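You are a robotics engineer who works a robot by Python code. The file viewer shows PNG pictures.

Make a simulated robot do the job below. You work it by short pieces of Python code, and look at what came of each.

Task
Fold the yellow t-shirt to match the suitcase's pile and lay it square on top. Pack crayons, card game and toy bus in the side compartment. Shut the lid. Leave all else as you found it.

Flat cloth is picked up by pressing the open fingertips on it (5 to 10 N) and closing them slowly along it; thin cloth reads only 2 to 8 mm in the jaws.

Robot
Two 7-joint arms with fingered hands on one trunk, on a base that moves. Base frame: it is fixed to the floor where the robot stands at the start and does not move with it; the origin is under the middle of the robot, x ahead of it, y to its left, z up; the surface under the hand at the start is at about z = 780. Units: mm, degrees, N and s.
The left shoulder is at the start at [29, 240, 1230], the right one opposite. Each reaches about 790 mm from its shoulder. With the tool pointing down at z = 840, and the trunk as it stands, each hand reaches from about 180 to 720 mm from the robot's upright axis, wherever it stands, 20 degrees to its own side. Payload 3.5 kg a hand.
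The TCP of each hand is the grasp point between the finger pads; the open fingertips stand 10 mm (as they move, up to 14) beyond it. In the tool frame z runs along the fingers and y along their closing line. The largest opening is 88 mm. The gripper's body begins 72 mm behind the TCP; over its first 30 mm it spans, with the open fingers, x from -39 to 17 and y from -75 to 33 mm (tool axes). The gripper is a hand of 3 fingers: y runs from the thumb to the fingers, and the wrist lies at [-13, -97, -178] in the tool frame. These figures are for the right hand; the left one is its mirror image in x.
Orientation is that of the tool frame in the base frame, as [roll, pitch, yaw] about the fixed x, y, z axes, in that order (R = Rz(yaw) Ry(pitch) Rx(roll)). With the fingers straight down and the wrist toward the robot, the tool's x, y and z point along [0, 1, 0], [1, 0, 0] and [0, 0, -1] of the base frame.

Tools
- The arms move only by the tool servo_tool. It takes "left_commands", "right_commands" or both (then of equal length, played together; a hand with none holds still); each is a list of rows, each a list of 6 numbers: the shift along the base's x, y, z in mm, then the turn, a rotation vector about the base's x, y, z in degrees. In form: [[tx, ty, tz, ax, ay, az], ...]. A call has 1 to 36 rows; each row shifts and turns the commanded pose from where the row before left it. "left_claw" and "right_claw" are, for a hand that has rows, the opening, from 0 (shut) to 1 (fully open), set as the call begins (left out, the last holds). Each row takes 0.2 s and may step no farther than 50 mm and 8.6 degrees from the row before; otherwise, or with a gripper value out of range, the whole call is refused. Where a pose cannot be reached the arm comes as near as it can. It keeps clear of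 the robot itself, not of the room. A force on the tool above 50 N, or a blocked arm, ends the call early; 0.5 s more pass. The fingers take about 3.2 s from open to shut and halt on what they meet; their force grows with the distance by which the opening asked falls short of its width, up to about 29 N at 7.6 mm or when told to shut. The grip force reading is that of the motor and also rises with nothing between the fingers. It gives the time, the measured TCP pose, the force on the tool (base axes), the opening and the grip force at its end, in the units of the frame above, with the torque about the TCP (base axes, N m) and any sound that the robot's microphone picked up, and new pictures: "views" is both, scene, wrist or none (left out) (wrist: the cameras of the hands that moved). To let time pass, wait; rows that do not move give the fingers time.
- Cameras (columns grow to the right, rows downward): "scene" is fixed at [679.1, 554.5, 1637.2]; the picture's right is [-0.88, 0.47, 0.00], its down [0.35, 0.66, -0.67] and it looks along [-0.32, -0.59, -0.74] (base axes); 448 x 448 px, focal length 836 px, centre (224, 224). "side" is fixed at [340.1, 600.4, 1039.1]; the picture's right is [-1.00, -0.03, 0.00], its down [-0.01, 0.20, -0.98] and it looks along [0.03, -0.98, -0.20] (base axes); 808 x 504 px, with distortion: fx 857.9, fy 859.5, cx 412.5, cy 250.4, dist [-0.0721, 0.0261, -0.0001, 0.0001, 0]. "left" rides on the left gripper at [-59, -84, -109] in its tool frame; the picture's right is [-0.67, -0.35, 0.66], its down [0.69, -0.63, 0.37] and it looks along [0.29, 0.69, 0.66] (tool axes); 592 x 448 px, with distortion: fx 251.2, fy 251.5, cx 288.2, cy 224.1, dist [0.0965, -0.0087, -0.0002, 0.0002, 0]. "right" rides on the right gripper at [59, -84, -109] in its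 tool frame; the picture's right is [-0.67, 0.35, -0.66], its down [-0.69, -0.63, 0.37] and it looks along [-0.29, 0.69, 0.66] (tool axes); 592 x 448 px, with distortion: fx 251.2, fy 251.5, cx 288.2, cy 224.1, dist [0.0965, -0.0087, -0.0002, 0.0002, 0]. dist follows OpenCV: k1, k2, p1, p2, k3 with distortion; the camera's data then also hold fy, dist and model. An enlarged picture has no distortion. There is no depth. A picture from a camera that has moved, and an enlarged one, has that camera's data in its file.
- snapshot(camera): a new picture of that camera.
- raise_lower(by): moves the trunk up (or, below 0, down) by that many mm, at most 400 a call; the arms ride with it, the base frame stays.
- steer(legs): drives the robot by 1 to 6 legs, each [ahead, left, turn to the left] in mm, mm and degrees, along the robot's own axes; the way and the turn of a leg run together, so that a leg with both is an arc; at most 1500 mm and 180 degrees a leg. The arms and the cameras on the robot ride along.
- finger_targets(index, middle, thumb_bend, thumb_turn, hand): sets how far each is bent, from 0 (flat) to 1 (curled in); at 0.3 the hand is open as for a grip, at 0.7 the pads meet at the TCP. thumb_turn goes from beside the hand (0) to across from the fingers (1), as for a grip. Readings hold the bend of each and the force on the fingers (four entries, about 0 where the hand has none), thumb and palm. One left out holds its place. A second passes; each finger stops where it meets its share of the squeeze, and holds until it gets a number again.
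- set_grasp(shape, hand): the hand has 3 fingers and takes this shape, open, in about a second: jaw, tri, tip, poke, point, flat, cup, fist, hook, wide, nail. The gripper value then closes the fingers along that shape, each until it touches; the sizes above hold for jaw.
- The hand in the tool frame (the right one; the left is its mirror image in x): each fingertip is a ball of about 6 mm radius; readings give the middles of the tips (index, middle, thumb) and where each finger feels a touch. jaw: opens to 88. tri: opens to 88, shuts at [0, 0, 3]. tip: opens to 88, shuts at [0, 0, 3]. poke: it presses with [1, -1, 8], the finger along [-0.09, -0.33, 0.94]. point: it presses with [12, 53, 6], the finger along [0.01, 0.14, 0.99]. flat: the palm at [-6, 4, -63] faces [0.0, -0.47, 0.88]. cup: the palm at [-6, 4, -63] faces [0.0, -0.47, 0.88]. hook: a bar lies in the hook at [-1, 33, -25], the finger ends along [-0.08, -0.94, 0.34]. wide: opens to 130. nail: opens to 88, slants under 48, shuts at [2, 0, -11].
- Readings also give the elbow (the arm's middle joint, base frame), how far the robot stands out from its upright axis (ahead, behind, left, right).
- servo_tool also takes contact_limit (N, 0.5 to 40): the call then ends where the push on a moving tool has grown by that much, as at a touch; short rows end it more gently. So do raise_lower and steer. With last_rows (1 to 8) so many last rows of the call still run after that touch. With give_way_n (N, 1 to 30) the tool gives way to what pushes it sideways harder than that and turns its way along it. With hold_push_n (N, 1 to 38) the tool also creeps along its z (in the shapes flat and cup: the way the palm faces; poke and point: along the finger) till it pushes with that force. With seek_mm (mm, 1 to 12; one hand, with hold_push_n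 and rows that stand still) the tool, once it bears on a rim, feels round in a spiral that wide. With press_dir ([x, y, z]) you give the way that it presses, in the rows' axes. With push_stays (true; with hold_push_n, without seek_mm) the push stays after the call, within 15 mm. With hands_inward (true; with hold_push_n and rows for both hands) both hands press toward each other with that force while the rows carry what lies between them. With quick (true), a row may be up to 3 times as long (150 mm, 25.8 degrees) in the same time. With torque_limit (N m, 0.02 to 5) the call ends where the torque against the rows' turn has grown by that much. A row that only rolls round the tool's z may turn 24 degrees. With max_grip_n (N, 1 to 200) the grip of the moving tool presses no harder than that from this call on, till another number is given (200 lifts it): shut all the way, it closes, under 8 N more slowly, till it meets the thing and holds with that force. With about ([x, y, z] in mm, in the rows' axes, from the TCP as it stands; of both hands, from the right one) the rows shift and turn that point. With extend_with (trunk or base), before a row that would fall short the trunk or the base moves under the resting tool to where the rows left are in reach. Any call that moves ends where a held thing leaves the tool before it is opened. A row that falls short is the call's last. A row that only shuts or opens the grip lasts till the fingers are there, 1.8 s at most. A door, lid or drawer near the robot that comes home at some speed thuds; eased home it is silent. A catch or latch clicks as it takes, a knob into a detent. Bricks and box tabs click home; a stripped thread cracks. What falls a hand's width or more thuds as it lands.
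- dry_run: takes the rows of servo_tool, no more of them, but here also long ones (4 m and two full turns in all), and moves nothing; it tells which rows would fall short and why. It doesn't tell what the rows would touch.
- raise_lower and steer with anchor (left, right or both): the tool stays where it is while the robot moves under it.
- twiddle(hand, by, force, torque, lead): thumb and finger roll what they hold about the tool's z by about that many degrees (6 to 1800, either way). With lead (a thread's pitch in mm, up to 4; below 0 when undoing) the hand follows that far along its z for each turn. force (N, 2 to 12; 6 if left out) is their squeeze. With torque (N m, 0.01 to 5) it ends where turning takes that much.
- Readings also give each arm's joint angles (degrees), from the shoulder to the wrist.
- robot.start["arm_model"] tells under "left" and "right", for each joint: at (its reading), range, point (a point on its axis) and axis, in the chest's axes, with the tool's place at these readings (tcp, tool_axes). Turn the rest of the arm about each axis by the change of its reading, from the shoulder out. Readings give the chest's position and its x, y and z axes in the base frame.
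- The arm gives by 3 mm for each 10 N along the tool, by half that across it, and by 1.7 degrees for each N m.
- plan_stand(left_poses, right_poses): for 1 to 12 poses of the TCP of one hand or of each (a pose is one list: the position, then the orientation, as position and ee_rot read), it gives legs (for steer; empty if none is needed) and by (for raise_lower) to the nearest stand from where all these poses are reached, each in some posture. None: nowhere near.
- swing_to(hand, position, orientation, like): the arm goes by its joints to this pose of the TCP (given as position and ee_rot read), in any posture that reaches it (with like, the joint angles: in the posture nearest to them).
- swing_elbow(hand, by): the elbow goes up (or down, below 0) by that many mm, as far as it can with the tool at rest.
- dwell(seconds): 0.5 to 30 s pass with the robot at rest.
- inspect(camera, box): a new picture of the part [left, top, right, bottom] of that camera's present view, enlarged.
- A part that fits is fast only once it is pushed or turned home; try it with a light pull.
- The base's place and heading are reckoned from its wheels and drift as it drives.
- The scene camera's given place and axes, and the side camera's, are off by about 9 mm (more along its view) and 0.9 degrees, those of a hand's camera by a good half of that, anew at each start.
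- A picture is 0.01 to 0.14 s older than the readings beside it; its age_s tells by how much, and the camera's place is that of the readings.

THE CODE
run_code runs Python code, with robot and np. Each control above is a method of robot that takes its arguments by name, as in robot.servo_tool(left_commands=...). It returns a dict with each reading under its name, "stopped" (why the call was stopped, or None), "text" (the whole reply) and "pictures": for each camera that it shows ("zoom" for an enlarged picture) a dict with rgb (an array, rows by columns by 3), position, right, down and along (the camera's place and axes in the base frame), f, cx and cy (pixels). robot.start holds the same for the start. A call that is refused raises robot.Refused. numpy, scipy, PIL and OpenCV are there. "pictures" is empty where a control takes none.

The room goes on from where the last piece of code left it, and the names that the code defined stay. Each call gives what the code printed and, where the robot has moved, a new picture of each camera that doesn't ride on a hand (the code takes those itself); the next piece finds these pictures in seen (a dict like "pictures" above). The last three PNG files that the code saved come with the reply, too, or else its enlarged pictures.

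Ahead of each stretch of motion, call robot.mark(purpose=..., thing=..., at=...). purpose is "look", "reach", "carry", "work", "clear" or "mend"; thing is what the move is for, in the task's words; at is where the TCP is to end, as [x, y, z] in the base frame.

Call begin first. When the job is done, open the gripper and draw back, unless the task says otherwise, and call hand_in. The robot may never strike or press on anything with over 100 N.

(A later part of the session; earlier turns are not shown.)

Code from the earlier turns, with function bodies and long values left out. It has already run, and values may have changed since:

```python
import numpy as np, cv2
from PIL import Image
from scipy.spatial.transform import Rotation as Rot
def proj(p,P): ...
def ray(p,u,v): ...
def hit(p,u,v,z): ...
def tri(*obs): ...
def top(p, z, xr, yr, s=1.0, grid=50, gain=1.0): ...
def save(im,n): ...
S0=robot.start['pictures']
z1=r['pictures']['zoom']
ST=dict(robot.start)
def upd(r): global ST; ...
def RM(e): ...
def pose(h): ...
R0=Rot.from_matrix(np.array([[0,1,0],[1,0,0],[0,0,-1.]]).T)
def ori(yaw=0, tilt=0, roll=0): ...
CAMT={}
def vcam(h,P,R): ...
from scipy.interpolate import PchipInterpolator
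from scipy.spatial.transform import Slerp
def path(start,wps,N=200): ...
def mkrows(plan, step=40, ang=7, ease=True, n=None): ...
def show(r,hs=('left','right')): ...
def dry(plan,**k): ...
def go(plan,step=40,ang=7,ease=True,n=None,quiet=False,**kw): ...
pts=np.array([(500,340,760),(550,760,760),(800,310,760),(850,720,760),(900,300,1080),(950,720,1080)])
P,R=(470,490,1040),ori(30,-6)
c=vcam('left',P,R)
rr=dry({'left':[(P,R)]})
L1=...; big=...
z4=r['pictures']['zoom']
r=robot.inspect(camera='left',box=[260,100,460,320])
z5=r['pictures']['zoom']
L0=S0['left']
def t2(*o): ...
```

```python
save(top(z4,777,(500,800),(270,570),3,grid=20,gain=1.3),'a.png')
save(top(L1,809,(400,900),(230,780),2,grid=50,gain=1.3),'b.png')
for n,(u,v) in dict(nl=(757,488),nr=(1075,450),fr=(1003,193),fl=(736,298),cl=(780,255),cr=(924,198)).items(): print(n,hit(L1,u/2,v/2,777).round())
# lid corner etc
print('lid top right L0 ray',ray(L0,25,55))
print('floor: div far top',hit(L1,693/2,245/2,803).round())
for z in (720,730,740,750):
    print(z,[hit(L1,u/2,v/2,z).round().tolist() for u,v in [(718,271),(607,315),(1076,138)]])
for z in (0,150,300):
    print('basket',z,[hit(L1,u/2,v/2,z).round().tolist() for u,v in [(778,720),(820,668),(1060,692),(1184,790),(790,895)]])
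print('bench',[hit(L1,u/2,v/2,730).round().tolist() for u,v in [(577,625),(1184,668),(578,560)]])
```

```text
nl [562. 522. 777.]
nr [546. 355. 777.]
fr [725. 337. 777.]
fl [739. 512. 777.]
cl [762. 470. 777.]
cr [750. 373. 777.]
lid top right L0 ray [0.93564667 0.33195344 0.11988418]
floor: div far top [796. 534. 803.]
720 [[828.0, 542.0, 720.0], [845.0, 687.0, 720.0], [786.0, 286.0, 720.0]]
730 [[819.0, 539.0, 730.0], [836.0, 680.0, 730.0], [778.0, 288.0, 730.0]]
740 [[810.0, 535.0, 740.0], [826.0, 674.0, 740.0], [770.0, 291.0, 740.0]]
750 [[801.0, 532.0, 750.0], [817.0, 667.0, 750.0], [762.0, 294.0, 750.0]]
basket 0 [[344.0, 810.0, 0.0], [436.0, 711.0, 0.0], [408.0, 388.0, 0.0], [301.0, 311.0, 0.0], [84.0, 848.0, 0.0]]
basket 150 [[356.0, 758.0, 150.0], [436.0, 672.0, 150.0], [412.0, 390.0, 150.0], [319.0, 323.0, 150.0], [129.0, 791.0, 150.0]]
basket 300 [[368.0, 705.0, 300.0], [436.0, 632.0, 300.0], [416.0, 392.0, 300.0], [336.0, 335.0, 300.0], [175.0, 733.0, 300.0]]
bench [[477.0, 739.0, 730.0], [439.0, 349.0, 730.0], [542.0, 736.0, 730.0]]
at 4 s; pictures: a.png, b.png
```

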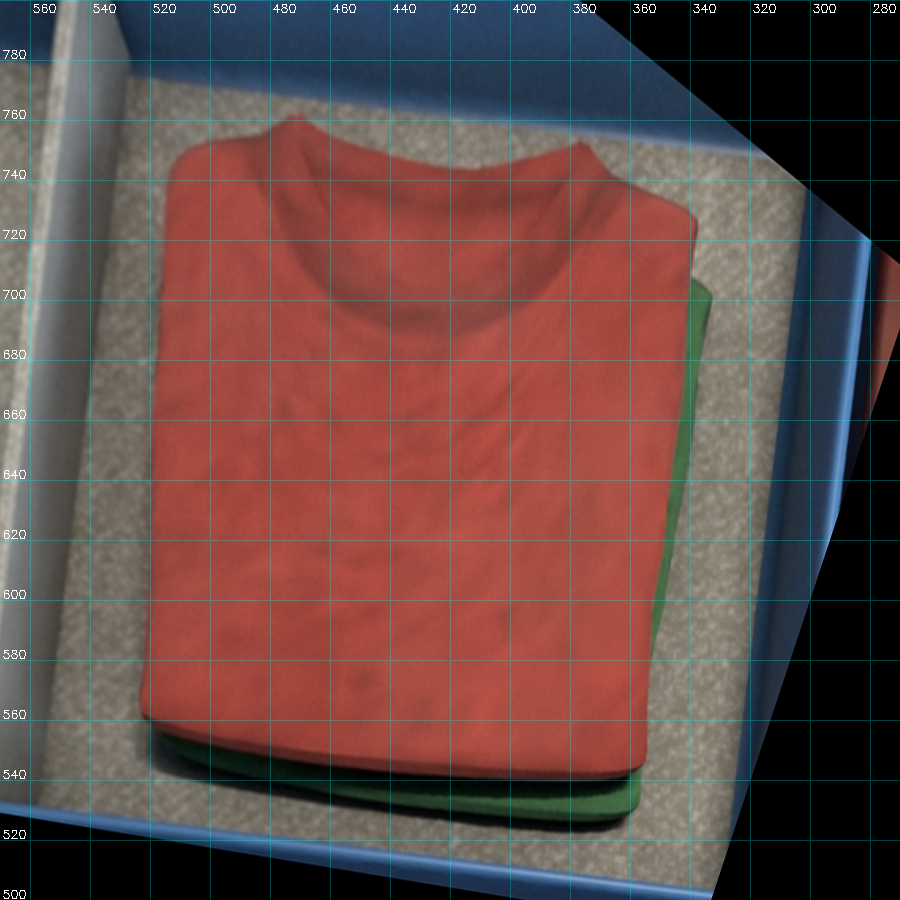

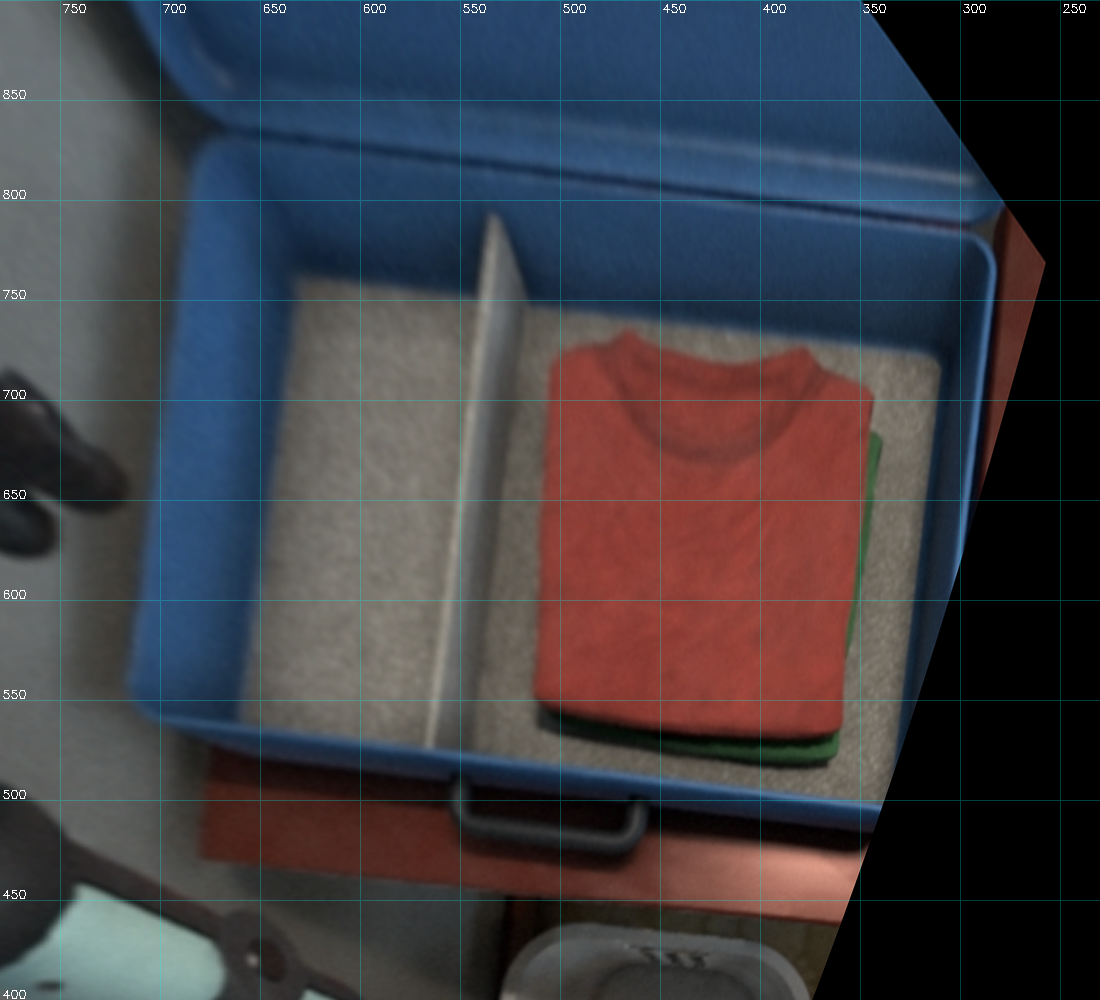

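```python
def E(R): return R.as_euler('xyz',degrees=True).round(2).tolist()
def ps(l=None,r_=None):
    k={}
    if l: k['left_poses']=[list(map(float,p))+E(R) for p,R in l]
    if r_: k['right_poses']=[list(map(float,p))+E(R) for p,R in r_]
    try:
        r=robot.plan_stand(**k); return r['text']
    except Exception as e: return 'ERR '+str(e)
def dr(h,P,R):
    p0,r0=pose(h); row=list(np.array(P)-p0)+list(np.degrees((R*r0.inv()).as_rotvec()))
    return robot.dry_run(**{h+'_commands':[[float(x) for x in row]]})['text'].split('\n')
for name,P,R in [('L shoulder',(680,90,785),ori(-6)),('L sleeve',(620,200,785),ori(-6)),('card',(750,175,795),ori(0)),('card t20',(750,175,795),ori(0,20)),('pile far',(730,490,785),ori(20)),('pile far t25',(730,490,785),ori(20,25)),('pile near',(570,500,785),ori(20)),('side',(620,630,745),ori(20)),('side t25',(620,630,745),ori(20,25)),('side far',(760,610,745),ori(20,20)),('lid',(880,400,1090),ori(10,70))]:
    print(name,'|',dr('left',P,R)[:-1],'|',ps([(P,R)]))
for name,P,R in [('bus',(690,-280,795),ori(0)),('R shoulder',(660,-150,785),ori(-6)),('pile near',(570,370,785),ori(50)),('pile far',(720,360,785),ori(50))]:
    print(name,'|',dr('right',P,R)[:-1],'|',ps(None,[(P,R)]))
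print(ST['stands out'],ST['chest position'],ST['left_joint angles'],ST['left_elbow'])
```

```text
L shoulder | ['left hand would fall short: row 1 (row 1: the arm is stretched; short by 37.0 mm and 3.0 degrees; the last pose is in reach with the trunk moved by -100.0 mm; with extend_with the robot looks for a place from which the rows are in reach)'] | legs: []
by: -300.0
L sleeve | ['every row is in reach'] | legs: []
by: -200.0
card | ['left hand would fall short: row 1 (row 1: the arm is stretched; short by 99.0 mm and 6.0 degrees; the last pose is in reach with the trunk moved by -200.0 mm; with extend_with the robot looks for a place from which the rows are in reach)'] | legs: [[75.0, 0.0, 0.0]]
by: -200.0
card t20 | ['left hand would fall short: row 1 (row 1: the arm is stretched; short by 59.0 mm and 5.0 degrees; the last pose is in reach with the trunk moved by -150.0 mm; with extend_with the robot looks for a place from which the rows are in reach)'] | legs: []
by: -300.0
pile far | ['left hand would fall short: row 1 (row 1: the arm is stretched; short by 117.0 mm and 4.0 degrees; the last pose is in reach with the trunk moved by -250.0 mm; with extend_with the robot looks for a place from which the rows are in reach)'] | legs: [[75.0, 0.0, 0.0], [0.0, 0.0, -15.0]]
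by: -200.0
pile far t25 | ['left hand would fall short: row 1 (row 1: the arm is stretched; short by 76.0 mm and 7.0 degrees; the last pose is in reach with the trunk moved by -150.0 mm; with extend_with the robot looks for a place from which the rows are in reach)'] | legs: []
by: -300.0
pile near | ['every row is in reach'] | legs: []
by: -200.0
side | ['left hand would fall short: row 1 (row 1: the arm is stretched; short by 108.0 mm and 4.0 degrees; the last pose is in reach with the trunk moved by -250.0 mm; with extend_with the robot looks for a place from which the rows are in reach)'] | legs: [[75.0, 75.0, 0.0], [0.0, 0.0, -15.0]]
by: -200.0
side t25 | ['left hand would fall short: row 1 (row 1: the arm is stretched; short by 75.0 mm and 7.0 degrees; the last pose is in reach with the trunk moved by -150.0 mm; with extend_with the robot looks for a place from which the rows are in reach)'] | legs: []
by: -300.0
side far | ['left hand would fall short: row 1 (row 1: the arm is stretched; short by 180.0 mm and 11.0 degrees; the last pose is in reach with the trunk moved by -300.0 mm; with extend_with the robot looks for a place from which the rows are in reach)'] | legs: [[75.0, 75.0, 0.0], [0.0, 0.0, -15.0]]
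by: -200.0
lid | ['left hand would fall short: row 1 (row 1: the arm is stretched; short by 81.0 mm and 15.0 degrees; the last pose is in reach with the trunk moved by -300.0 mm; with extend_with the robot looks for a place from which the rows are in reach)'] | legs: [[75.0, 0.0, 0.0], [0.0, 0.0, -15.0]]
by: -200.0
bus | ['right hand would fall short: row 1 (row 1: the arm is stretched; short by 20.0 mm and 0.0 degrees; the last pose is in reach with the trunk moved by -100.0 mm; with extend_with the robot looks for a place from which the rows are in reach)'] | legs: []
by: -300.0
R shoulder | ['every row is in reach'] | legs: []
by: -200.0
pile near | ['right hand would fall short: row 1 (row 1: the arm is stretched; short by 192.0 mm and 17.0 degrees; no clear posture reaches the last pose from here; it does with the base 141.0 mm ahead and 141.0 to the left and the trunk moved by -150.0; with extend_with the robot looks for a place from which the rows are in reach)'] | legs: [[0.0, 0.0, 60.0]]
by: -100.0
pile far | ['right hand would fall short: row 1 (row 1: the arm is stretched; short by 278.0 mm and 22.0 degrees; no clear posture reaches the last pose from here; it does with the base 141.0 mm ahead and 141.0 to the left and the trunk moved by -300.0; with extend_with the robot looks for a place from which the rows are in reach)'] | legs: [[0.0, 0.0, 90.0]]
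by: -200.0
[530.0, 230.0, 540.0, 310.0] [-9.3, 1.1, 1230.9] [32.3, 31.2, 29.5, 101.2, 66.8, -141.8, 63.6] [202.1, 390.0, 1027.0]
at 4 s; pictures: scene, side
```

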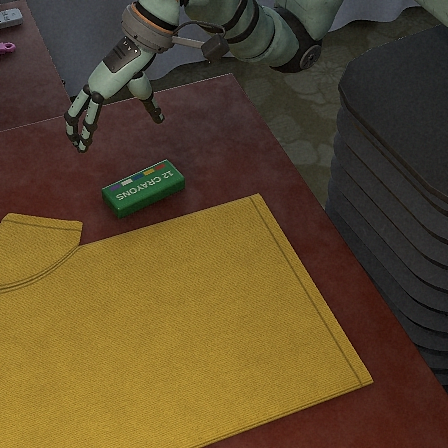

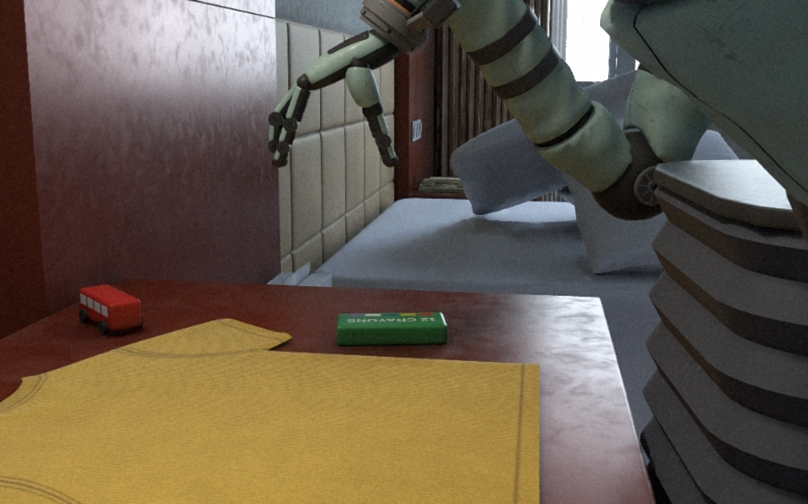

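```python
fl=np.array([(0,250,200),(-250,250,100),(200,250,200),(0,750,0),(-250,700,0),(150,350,300),(150,700,300),(430,500,300)],float)
for P,R in [((400,420,1020),ori(20,-40)),((400,400,1000),ori(0,-45)),((400,400,1020),ori(-20,-45)),((380,420,1020),ori(50,-30,0)),((400,420,1020),ori(0,-40,-20)),((400,420,1020),ori(0,-40,20))]:
    c=vcam('left',P,R); print(P,E(R),c['position'].round(),(2*proj(c,fl)).round().tolist())
    print('   ',dr('left',P,R)[0])
```

```text
(400, 420, 1020) [-140.0, 0.0, 110.0] [ 427.  368. 1158.] [[905.0, 580.0], [952.0, 688.0], [850.0, 471.0], [648.0, 613.0], [714.0, 708.0], [811.0, 535.0], [614.0, 601.0], [649.0, 414.0]]
    every row is in reach
(400, 400, 1000) [-135.0, 0.0, 90.0] [ 419.  342. 1137.] [[919.0, 482.0], [1005.0, 568.0], [827.0, 398.0], [693.0, 603.0], [790.0, 671.0], [813.0, 473.0], [653.0, 606.0], [617.0, 415.0]]
    every row is in reach
(400, 400, 1020) [-135.0, 0.0, 70.0] [ 398.  339. 1157.] [[950.0, 393.0], [1079.0, 448.0], [826.0, 345.0], [775.0, 588.0], [901.0, 626.0], [839.0, 419.0], [733.0, 602.0], [632.0, 430.0]]
    every row is in reach
(380, 420, 1020) [-150.0, 0.0, 140.0] [ 414.  370. 1157.] [[850.0, 712.0], [832.0, 827.0], [863.0, 589.0], [603.0, 600.0], [612.0, 711.0], [790.0, 621.0], [581.0, 571.0], [710.0, 430.0]]
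    every row is in reach
(400, 420, 1020) [-140.0, 20.0, 90.0] [ 407.  412. 1170.] [[817.0, 612.0], [898.0, 705.0], [733.0, 529.0], [612.0, 761.0], [717.0, 847.0], [730.0, 596.0], [576.0, 755.0], [547.0, 534.0]]
    every row is in reach
(400, 420, 1020) [-140.0, -20.0, 90.0] [ 407.  318. 1130.] [[1239.0, 382.0], [1392.0, 503.0], [1088.0, 270.0], [858.0, 520.0], [982.0, 601.0], [1044.0, 375.0], [804.0, 521.0], [772.0, 316.0]]
    every row is in reach
at 4 s; pictures: scene, side
```

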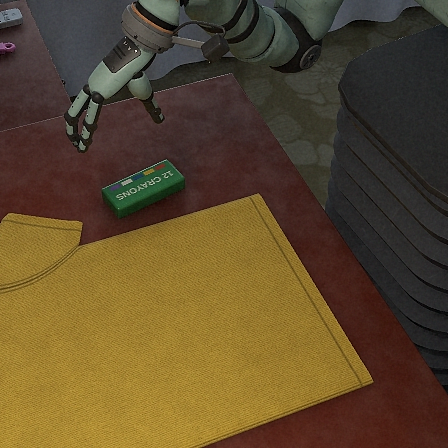

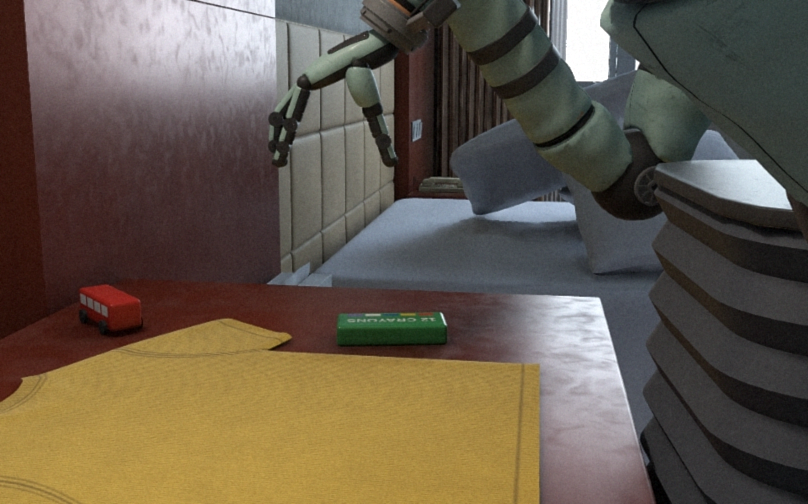

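```python
P,R=(455,465,1015),ori(-15,-33)
c=vcam('left',P,R); print(c['position'].round(),(2*proj(c,fl)).round().tolist())
rr=dry({'left':[(P,R)]})
if 'every row' in rr['text']:
    robot.mark(purpose='look',thing="floor beside the suitcase",at=list(P))
    r=go({'left':[(P,R)]})
    L2=robot.snapshot(camera='left')['pictures']['left']
    big(L2,'l2.png',2,1.5)
    print(ST['left_elbow'],ST['left_joint angles'])
```

```text
[ 431.  411. 1153.] [[1156.0, 488.0], [1350.0, 587.0], [985.0, 413.0], [886.0, 691.0], [1059.0, 777.0], [1004.0, 496.0], [843.0, 692.0], [742.0, 476.0]]
every row is in reach
left fingertips at the last pose, as now bent (base frame): [[492.0, 450.0, 987.0], [496.0, 464.0, 985.0], [414.0, 477.0, 1041.0]]
t 5.9 stopped: None
  left [455.2, 465.7, 1015.3] [-146.7, 0.0, 74.9] F [0.4, 0.5, 0.6] gap 87.8 grip 0.0
   ["left joints allow a turn about the tool's z of: [60.0, -130.0]"]
[206.0, 462.0, 1112.0] [38.3, 54.0, -1.0, 78.8, 112.2, -146.3, 46.8]
at 6 s; pictures: scene, side, l2.png
```

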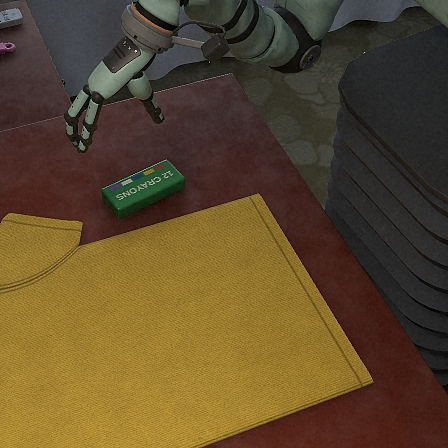

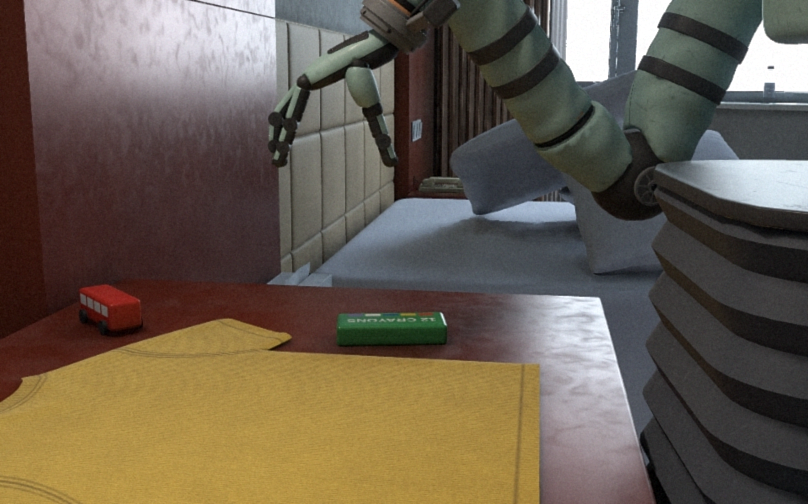

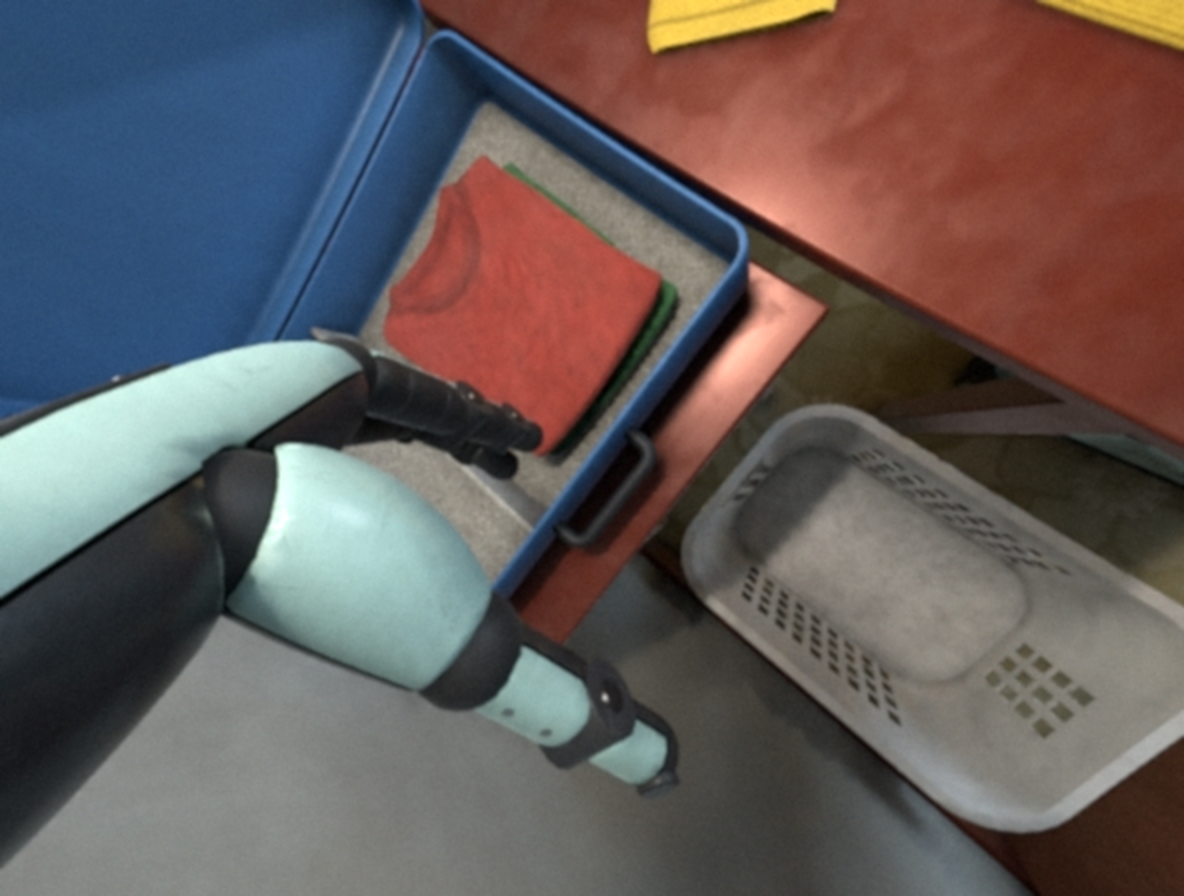

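```python
save(top(L2,0,(-500,700),(0,1000),0.8,grid=100,gain=2),'a.png')
save(top(L2,280,(-500,700),(0,1000),0.8,grid=100,gain=2),'b.png')
save(top(L2,778,(150,850),(120,760),1.5,grid=50,gain=1.3),'c.png')
print('pile nl',t2((L0,318,700),(L1,757,488),(L2,541,452)),'fr',t2((L0,421,446),(L1,1003,193),(L2,485,157)))
```

```text
pile nl (array([565.2, 520.3, 779.3]), [0.3, 4.3, 4.5]) fr (array([731.7, 337.6, 773.6]), [0.3, 3.6, 3.8])
at 6 s; pictures: a.png, b.png, c.png
```

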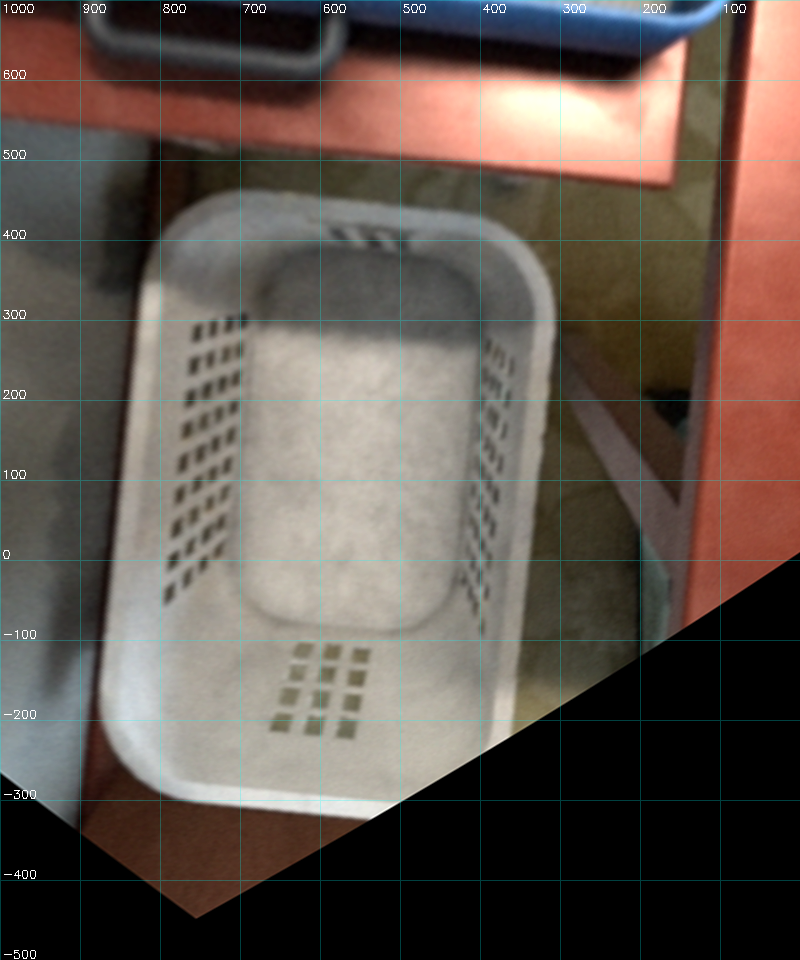

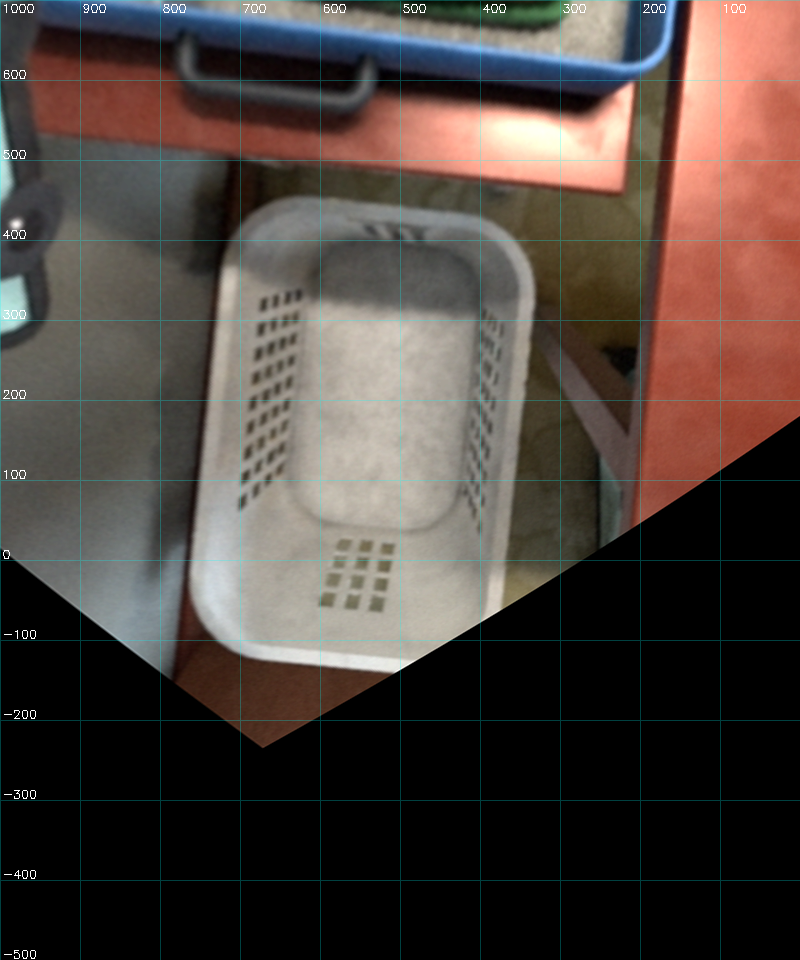

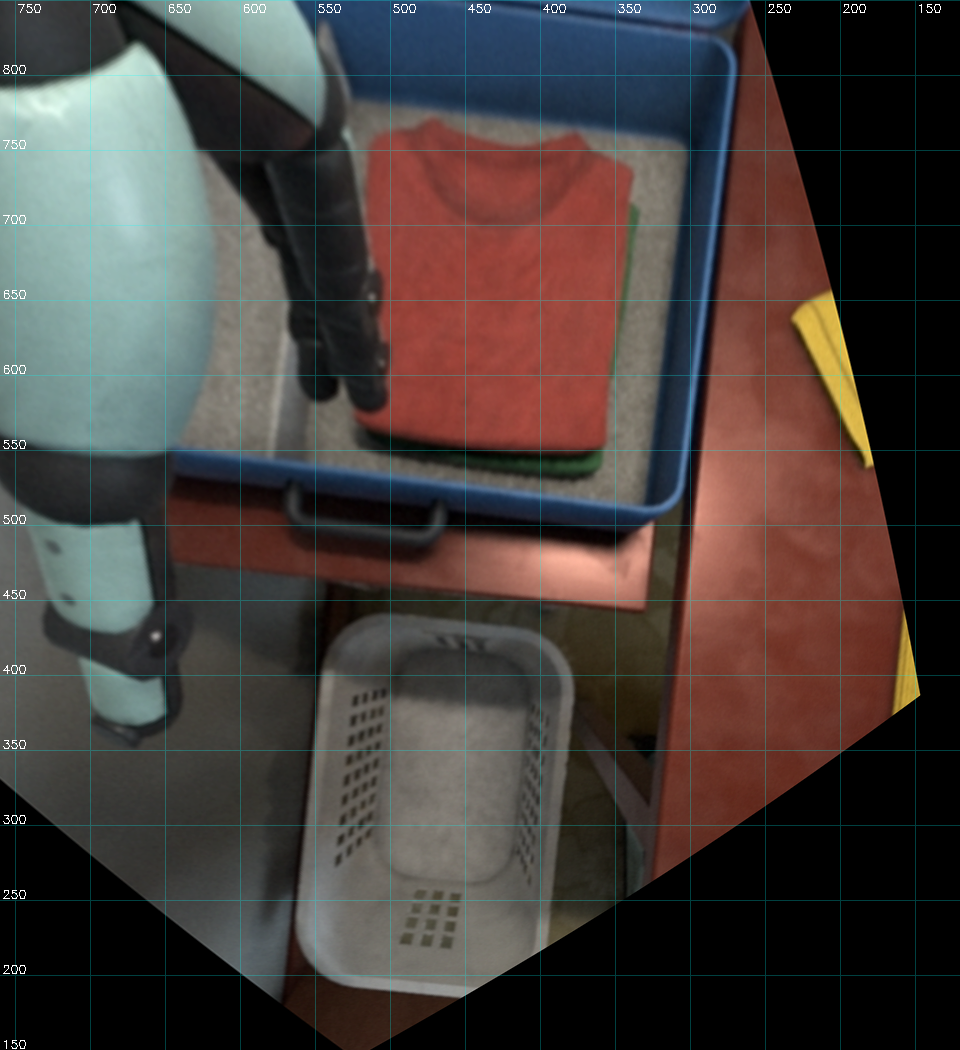

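```python
R0p=S0['right']; SC0=S0['scene']; SD0=S0['side']
def montage(items,name,half=10,s=8,cols=7):
    tiles=[]
    for lab,p,u,v in items:
        M=np.array([[s,0,-(u-half)*s],[0,s,-(v-half)*s]],float)
        t=cv2.warpAffine(p['rgb'],M,(2*half*s,2*half*s),flags=cv2.INTER_CUBIC)
        t=np.clip(t*1.5,0,255).astype(np.uint8)
        c=half*s
        cv2.drawMarker(t,(c,c),(0,255,255),cv2.MARKER_CROSS,14,1); cv2.putText(t,lab,(2,12),0,0.45,(255,255,255),1)
        tiles.append(t)
    while len(tiles)%cols: tiles.append(np.zeros_like(tiles[0]))
    save(np.vstack([np.hstack(tiles[i:i+cols]) for i in range(0,len(tiles),cols)]),name)
IM=dict(L0=L0,L1=L1,L2=L2,R0=R0p,sc=SC0,sd=SD0)
h2=lambda u,v:(u/2-0.25,v/2-0.25)
OBS={('L0','A'):h2(624,185),('L0','B'):h2(732,63),('L0','H'):h2(595,430),('L0','I'):h2(563,476),
('R0','A'):h2(391,179),('R0','B'):h2(484,294),('R0','C'):h2(441,550),('R0','D'):h2(464,609),('R0','E'):h2(582,567),
('sc','C'):(80,246),('sc','D'):(83,222),('sc','E'):(7,213),('sc','F'):(259,194),('sc','G'):(373,381),
('sd','B'):(22,378),('sd','C'):(268,349),('sd','D'):(292,337),('sd','E'):(228,319),('sd','F'):(540,365),
('L2','J'):h2(652,52),('L2','I'):h2(835,12),
('L0','pnl'):h2(318,700),('L1','pnl'):h2(757,488),('L2','pnl'):h2(541,452),
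('L1','pnr'):h2(1075,450),('L2','pnr'):h2(663,277),('L0','pfr'):h2(421,446),('L1','pfr'):h2(1003,193),('L2','pfr'):h2(485,157),
('L1','pcl'):h2(780,255),('L2','pcl'):h2(391,290),('L1','pcr'):h2(924,198),('L2','pcr'):h2(441,187),
('L1','div'):h2(693,245),('L2','div'):h2(314,330),
('L0','card1'):h2(543,306),('R0','card1'):h2(221,30),('sc','T'):(233,73),('sd','T'):(600,297)}
montage([(a+' '+b,IM[a],*uv) for (a,b),uv in OBS.items()],'m.png')
its=[]
for h in ['left','right']:
    P,R=np.array(robot.start[h+'_position']),RM(robot.start[h+'_ee_rot'])
    for i,t in enumerate(robot.start[h+'_fingertips']):
        X=P+R.apply(t)
        for k in ['sc','sd','L0' if h=='left' else 'R0']:
            u,v=proj(IM[k],X); its.append((f'{k} {h}{i}',IM[k],u,v))
montage(its,'m2.png',half=25,s=4,cols=6)
```

```text
at 6 s; pictures: m.png, m2.png
```

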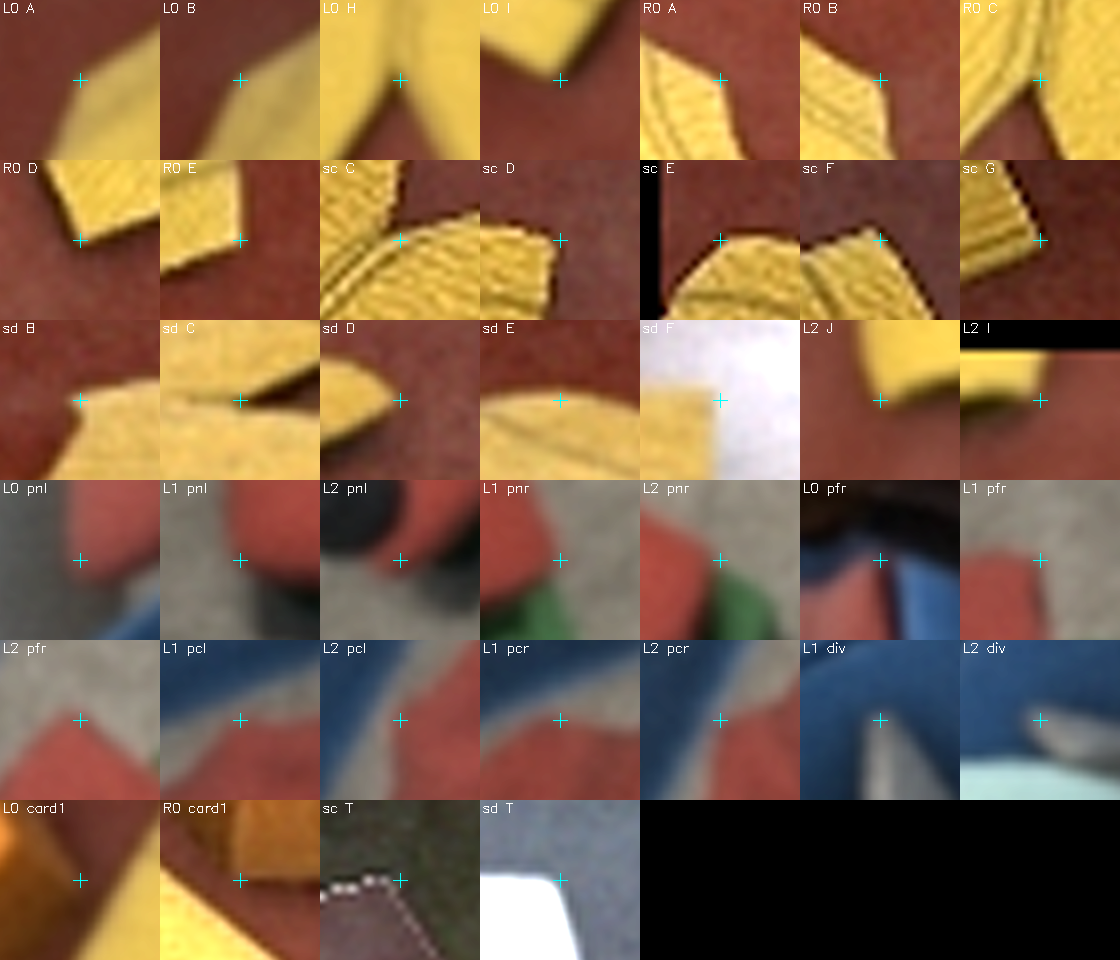

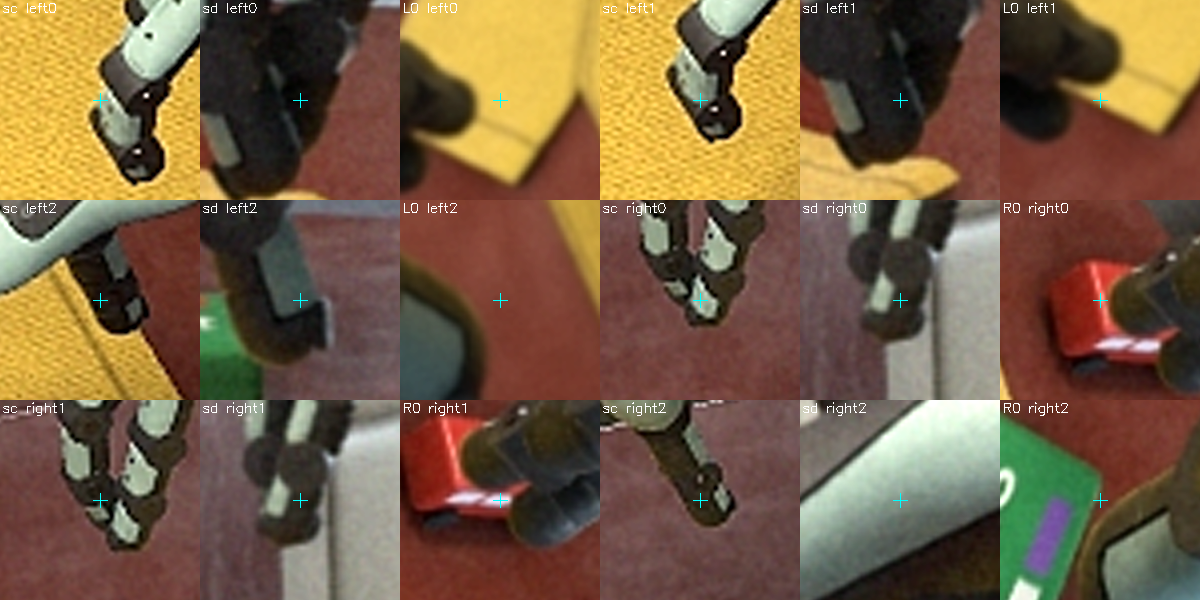

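```python
for k in [('sc','E'),('sd','E'),('L0','pnl'),('L1','pnl'),('L2','pnl')][:2]: OBS.pop(k)
cor={('L0','H'):(-.7,1),('L0','I'):(-.7,-.7),('R0','C'):(-1,1),('sc','C'):(-1.5,-1),('sc','D'):(-.8,0),('sc','F'):(-.3,-1.3),('sd','B'):(-1.3,-.3),('sd','D'):(-.6,0),('sd','F'):(-1,-1.5),('L2','I'):(-.7,-1),('L0','pnl'):(-.5,1.5),('L1','pnl'):(-.5,1),('L2','pnl'):(-.7,1.5),('L1','pnr'):(-.7,1),('L2','pnr'):(-.5,.5),('L0','pfr'):(-1,0),('L1','pfr'):(-.7,-.7),('L2','pfr'):(-1,-1.3),('L2','pcl'):(-.7,-1.3),('L1','div'):(-.7,-1),('L2','div'):(-1.5,-1),('R0','card1'):(-1,-.3),('sc','T'):(-1.3,0),('sd','T'):(-.5,-.7)}
OB2={k:(v[0]+cor.get(k,(0,0))[0],v[1]+cor.get(k,(0,0))[1]) for k,v in OBS.items()}
from scipy.optimize import least_squares
CAMOF=dict(L0='left',L1='left',L2='left',R0='right',sc='scene',sd='side')
def adj(p,d):
    q=dict(p); B=np.c_[p['right'],p['down'],p['along']]
    q['position']=p['position']+B@d[:3]; B2=B@Rot.from_rotvec(np.radians(d[3:])).as_matrix()
    q['right'],q['down'],q['along']=B2.T; return q
def bundle(OB,flat,extra=None,zprior=(780,4)):
    names=sorted({b for a,b in OB}); cams=['left','right','scene','side']
    X0=[]
    for n in names:
        o=[(IM[a],*uv) for (a,b),uv in OB.items() if b==n]
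        X0.append(hit(*o[0],780) if (n in flat or len(o)<2) else tri(*o)[0])
    def f(x):
        D={c:x[6*i:6*i+6] for i,c in enumerate(cams)}; zt=x[24]; X=dict(zip(names,x[25:].reshape(-1,3))); r=[]
        for (a,b),uv in OB.items(): r+=list((proj(adj(IM[a],D[CAMOF[a]]),X[b])-uv)/0.8)
        for c in cams:
            s=(3,3,3,.35,.35,.35) if c in('left','right') else (5,5,9,.55,.55,.55)
            r+=list(D[c]/s)
        r.append((zt-zprior[0])/zprior[1])
        for n in names:
            if n in flat: r.append((X[n][2]-zt-flat[n][0])/flat[n][1])
        if extra: r+=extra(X,D)
        return np.array(r)
    s=least_squares(f,np.r_[np.zeros(24),780,np.ravel(X0)],loss='soft_l1',f_scale=2)
    x=s.x; return {c:x[6*i:6*i+6] for i,c in enumerate(cams)},x[24],dict(zip(names,x[25:].reshape(-1,3))),s
flat={n:(2,1.5) for n in 'ABFG'}; flat.update({n:(4,4) for n in 'CH'}); flat.update({n:(8,8) for n in 'DEIJ'}); flat.update(T=(0,1),card1=(0,1))
CD,zt,XX,s=bundle(OB2,flat)
print({k:v.round(2).tolist() for k,v in CD.items()},zt,s.cost)
for k,v in XX.items(): print(k,v.round(1))
robot.inspect(camera='side',box=[150,290,330,400]); robot.inspect(camera='side',box=[450,330,650,455]); robot.inspect(camera='scene',box=[0,190,110,300]);
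```

```text
{'left': [7.71, -3.87, 1.44, 0.19, 0.26, -0.07], 'right': [-0.01, -0.86, 7.07, -0.2, 0.1, 0.03], 'scene': [-1.49, -0.3, -0.95, 0.27, -0.06, 0.54], 'side': [3.21, -3.15, -6.6, 0.32, 0.03, -0.09]} 783.8784602052398 13.622363918821442
A [721.6  11.3 785.8]
B [708.  -94.2 786. ]
C [ 505.  -189.8  785.4]
D [ 486.5 -222.7  788. ]
E [ 565.4 -286.   791.9]
F [ 244.5 -155.7  785.9]
G [281.9 176.1 785.9]
H [537.5 147.6 787.9]
I [529.8 182.9 789.2]
J [624.3 232.5 791.9]
T [ 142.  -418.   783.8]
card1 [696.7 127.7 784.4]
div [811.8 529.2 791. ]
pcl [760.3 460.4 780.9]
pcr [749.5 365.8 781.2]
pfr [734.3 328.4 769.8]
pnl [566.6 514.7 771.2]
pnr [571.  338.1 699.7]
at 6 s; pictures: 059_zoom.png, 060_zoom.png, 061_zoom.png
```

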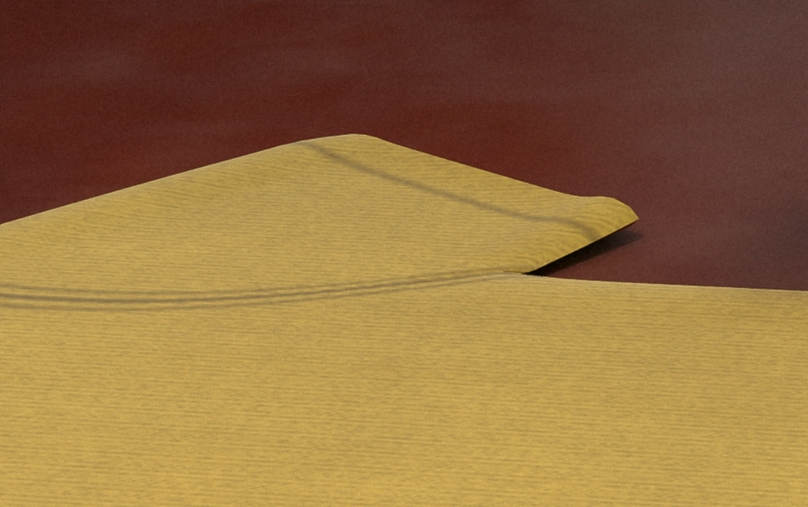

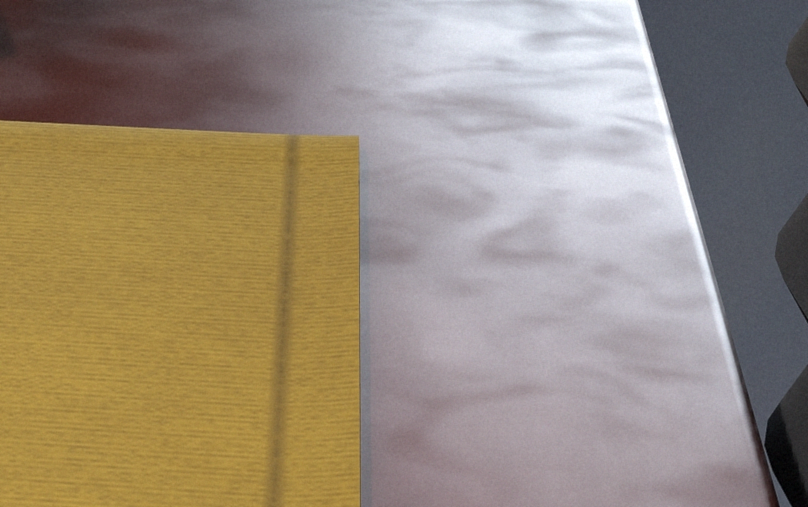

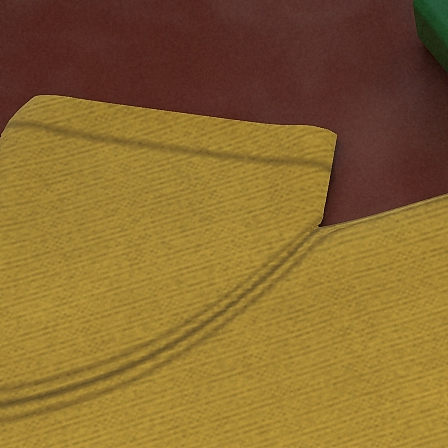

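```python
TH=-6.45; H0=np.array([263.2,10.2]); cu,su=np.cos(np.radians(TH)),np.sin(np.radians(TH))
def W(u,v,z): return np.array([H0[0]+u*cu-v*su,H0[1]+u*su+v*cu,z])
def UV(P):
    d=np.asarray(P)[:2]-H0; return np.array([d[0]*cu+d[1]*su,-d[0]*su+d[1]*cu]).round(1)
def so(yaw,tilt=0,roll=0): return ori(yaw+TH,tilt,roll)
def cam(c):
    p=robot.snapshot(camera=c)['pictures'][c]; return adj(p,CD[c])
def topS(p,z,ur,vr,s=2.0,grid=20,gain=1.2):
    q=dict(p); Rz=Rot.from_euler('z',-TH,degrees=True)
    q['position']=Rz.apply(p['position']-np.r_[H0,0])
    for k in ['right','down','along']: q[k]=Rz.apply(p[k])
    return top(q,z,ur,vr,s,grid,gain)
print(W(330,222,0),W(22,135,0))
for yl,yr in [(-75,80),(-75,65)]:
    dry({'left':[(W(310,225,1000),so(yl))],'right':[(W(25,120,1000),so(yr))]})
print(ps([(W(330,222,788),so(-80)),(W(330,-50,788),so(-90))],[(W(22,135,788),so(80)),(W(22,35,788),so(85))]))
print(ps([(W(22,-135,788),so(-80)),(W(22,-35,788),so(-85))],[(W(330,-222,788),so(80)),(W(330,50,788),so(90))]))
```

```text
[616.04980541 193.7238808    0.        ] [300.22612147 141.87409133   0.        ]
every row is in reach
left fingertips at the last pose, as now bent (base frame): [[598.0, 150.0, 998.0], [612.0, 151.0, 997.0], [588.0, 248.0, 999.0]]
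right fingertips at the last pose, as now bent (base frame): [[309.0, 174.0, 999.0], [323.0, 171.0, 998.0], [286.0, 77.0, 1000.0]]
every row is in reach
left fingertips at the last pose, as now bent (base frame): [[598.0, 150.0, 998.0], [612.0, 151.0, 997.0], [588.0, 248.0, 999.0]]
right fingertips at the last pose, as now bent (base frame): [[321.0, 170.0, 999.0], [334.0, 163.0, 998.0], [274.0, 83.0, 1000.0]]
legs: [[0.0, 0.0, -15.0]]
by: -200.0
legs: [[0.0, 0.0, 15.0]]
by: -200.0
at 6 s; pictures: scene, side
```

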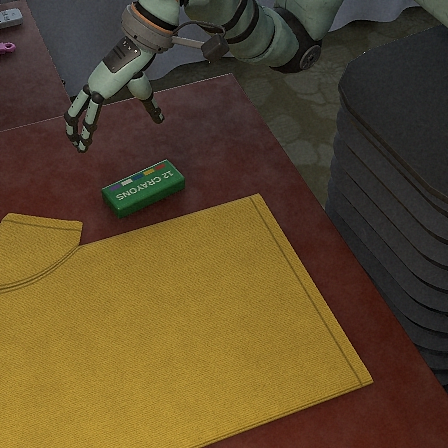

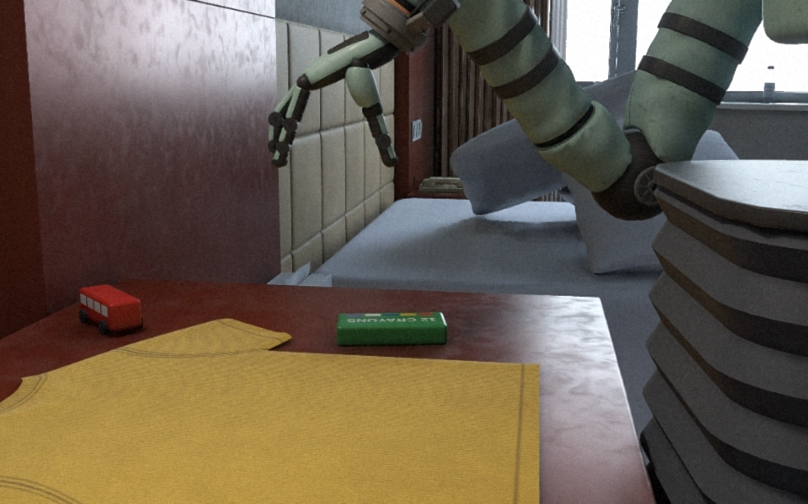

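```python
robot.mark(purpose='reach',thing="yellow t-shirt, left cuff and hem corner",at=W(330,222,788).round().tolist())
r=go({'left':[(W(310,225,1000),so(-75))],'right':[(W(30,125,1000),so(72))]},left_claw=0.5,right_claw=0.5)
def body(): print('chest',ST['chest position'],np.round(ST['chest axes'],3).tolist(),'elb',ST['left_elbow'],ST['right_elbow'],'travel',ST['trunk travel left (down, up)'],'out',ST['stands out'],'base',ST['robot x, y, heading']); print(' q',ST['left_joint angles'],ST['right_joint angles'])
body()
r=upd(robot.raise_lower(by=-70)); show(r); body()
print(ST['left_fingertips'])
```

```text
t 9.7 stopped: None
  left [596.2, 199.6, 999.7] [179.5, 0.1, 8.7] F [1.2, -1.1, 1.0] gap 43.5 grip 0.1
  right [305.9, 130.3, 1001.1] [179.8, -0.1, 155.5] F [-0.2, -0.1, 0.0] gap 43.2 grip 0.2
   ["left joints allow a turn about the tool's z of: [20.0, -110.0]", "right joints allow a turn about the tool's z of: [50.0, -140.0]"]
chest [-8.2, 1.1, 1230.8] [[0.998, -0.0, -0.063], [0.0, 1.0, -0.001], [0.063, 0.001, 0.998]] elb [313.0, 293.0, 1107.0] [294.0, -227.0, 1065.0] travel [-306.0, 148.0] out [650.0, 230.0, 360.0, 310.0] base [4.1, -0.2, -0.2]
 q [59.8, 20.3, 5.5, 53.0, 96.8, -125.1, -26.4] [57.4, 11.0, -58.0, 115.9, 72.3, -102.4, 62.2]
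t 11.1 stopped: None
  left [595.4, 199.0, 931.1] [179.7, -0.1, 8.8] F [0.4, -1.0, 0.2] gap 43.5 grip 0.0
  right [305.5, 130.2, 932.3] [179.8, 0.0, 155.5] F [0.0, 1.2, -1.0] gap 43.2 grip 0.0
chest [12.4, 1.3, 1160.0] [[0.992, -0.0, -0.13], [0.0, 1.0, -0.001], [0.13, 0.001, 0.992]] elb [317.0, 349.0, 1036.0] [354.0, -237.0, 1067.0] travel [-236.0, 218.0] out [650.0, 230.0, 420.0, 310.0] base [4.2, -0.2, -0.2]
 q [59.5, 33.6, -14.9, 64.0, 112.2, -112.5, -23.0] [76.4, 19.0, -70.1, 120.1, 72.2, -89.2, 74.1]
[[-5.0, 27.9, 3.5], [9.6, 27.7, 3.3], [0.5, -28.5, 1.7]]
at 11 s; pictures: scene, side
```

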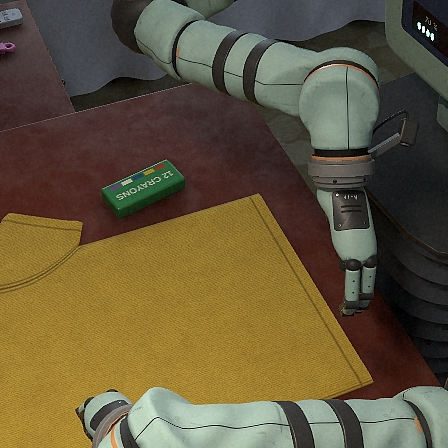

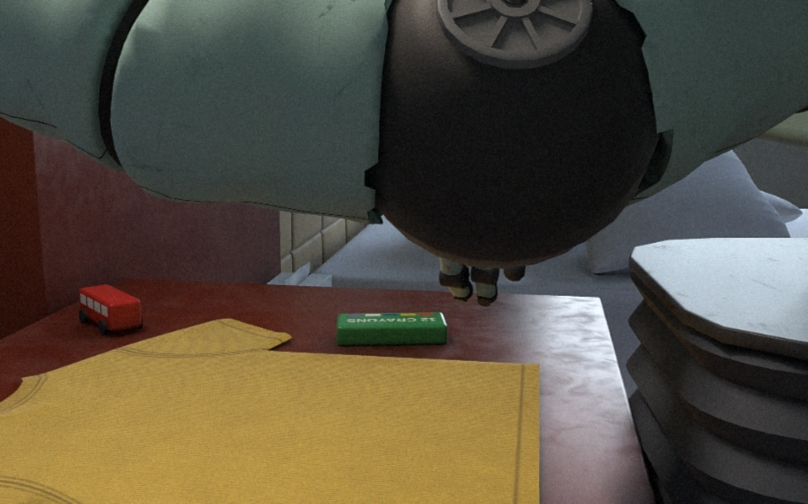

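```python
def crop(p,box,name,s=4,gain=1.8,grid=20):
    l,t,r_,b=box; im=np.clip(p['rgb'][t:b,l:r_]*float(gain),0,255).astype(np.uint8)
    im=cv2.resize(im,None,fx=s,fy=s,interpolation=cv2.INTER_CUBIC)
    if grid:
        for u in range(int(np.ceil(l/grid))*grid,r_,grid):
            cv2.line(im,(int((u-l+.5)*s),0),(int((u-l+.5)*s),8),(0,255,255),1); cv2.putText(im,str(u),(int((u-l)*s)-8,20),0,0.35,(0,255,255),1)
        for v in range(int(np.ceil(t/grid))*grid,b,grid):
            cv2.line(im,(0,int((v-t+.5)*s)),(8,int((v-t+.5)*s)),(0,255,255),1); cv2.putText(im,str(v),(10,int((v-t)*s)+4),0,0.35,(0,255,255),1)
    if name: save(im,name)
    return im
sc1=cam('scene'); sd1=cam('side'); SCa=adj(SC0,CD['scene']); SDa=adj(SD0,CD['side'])
a=crop(SC0,(290,20,448,420),None,2.5,2.5); b=crop(sc1,(290,20,448,420),None,2.5,2.5)
save(np.hstack([a,b]),'a.png')
a=crop(SD0,(590,140,808,504),None,2.5,1.8); b=crop(sd1,(590,140,808,504),None,2.5,1.8)
save(np.hstack([a,b]),'b.png')
big(cam('right'),'c.png',1.5)
```

```text
at 11 s; pictures: a.png, b.png, c.png
```

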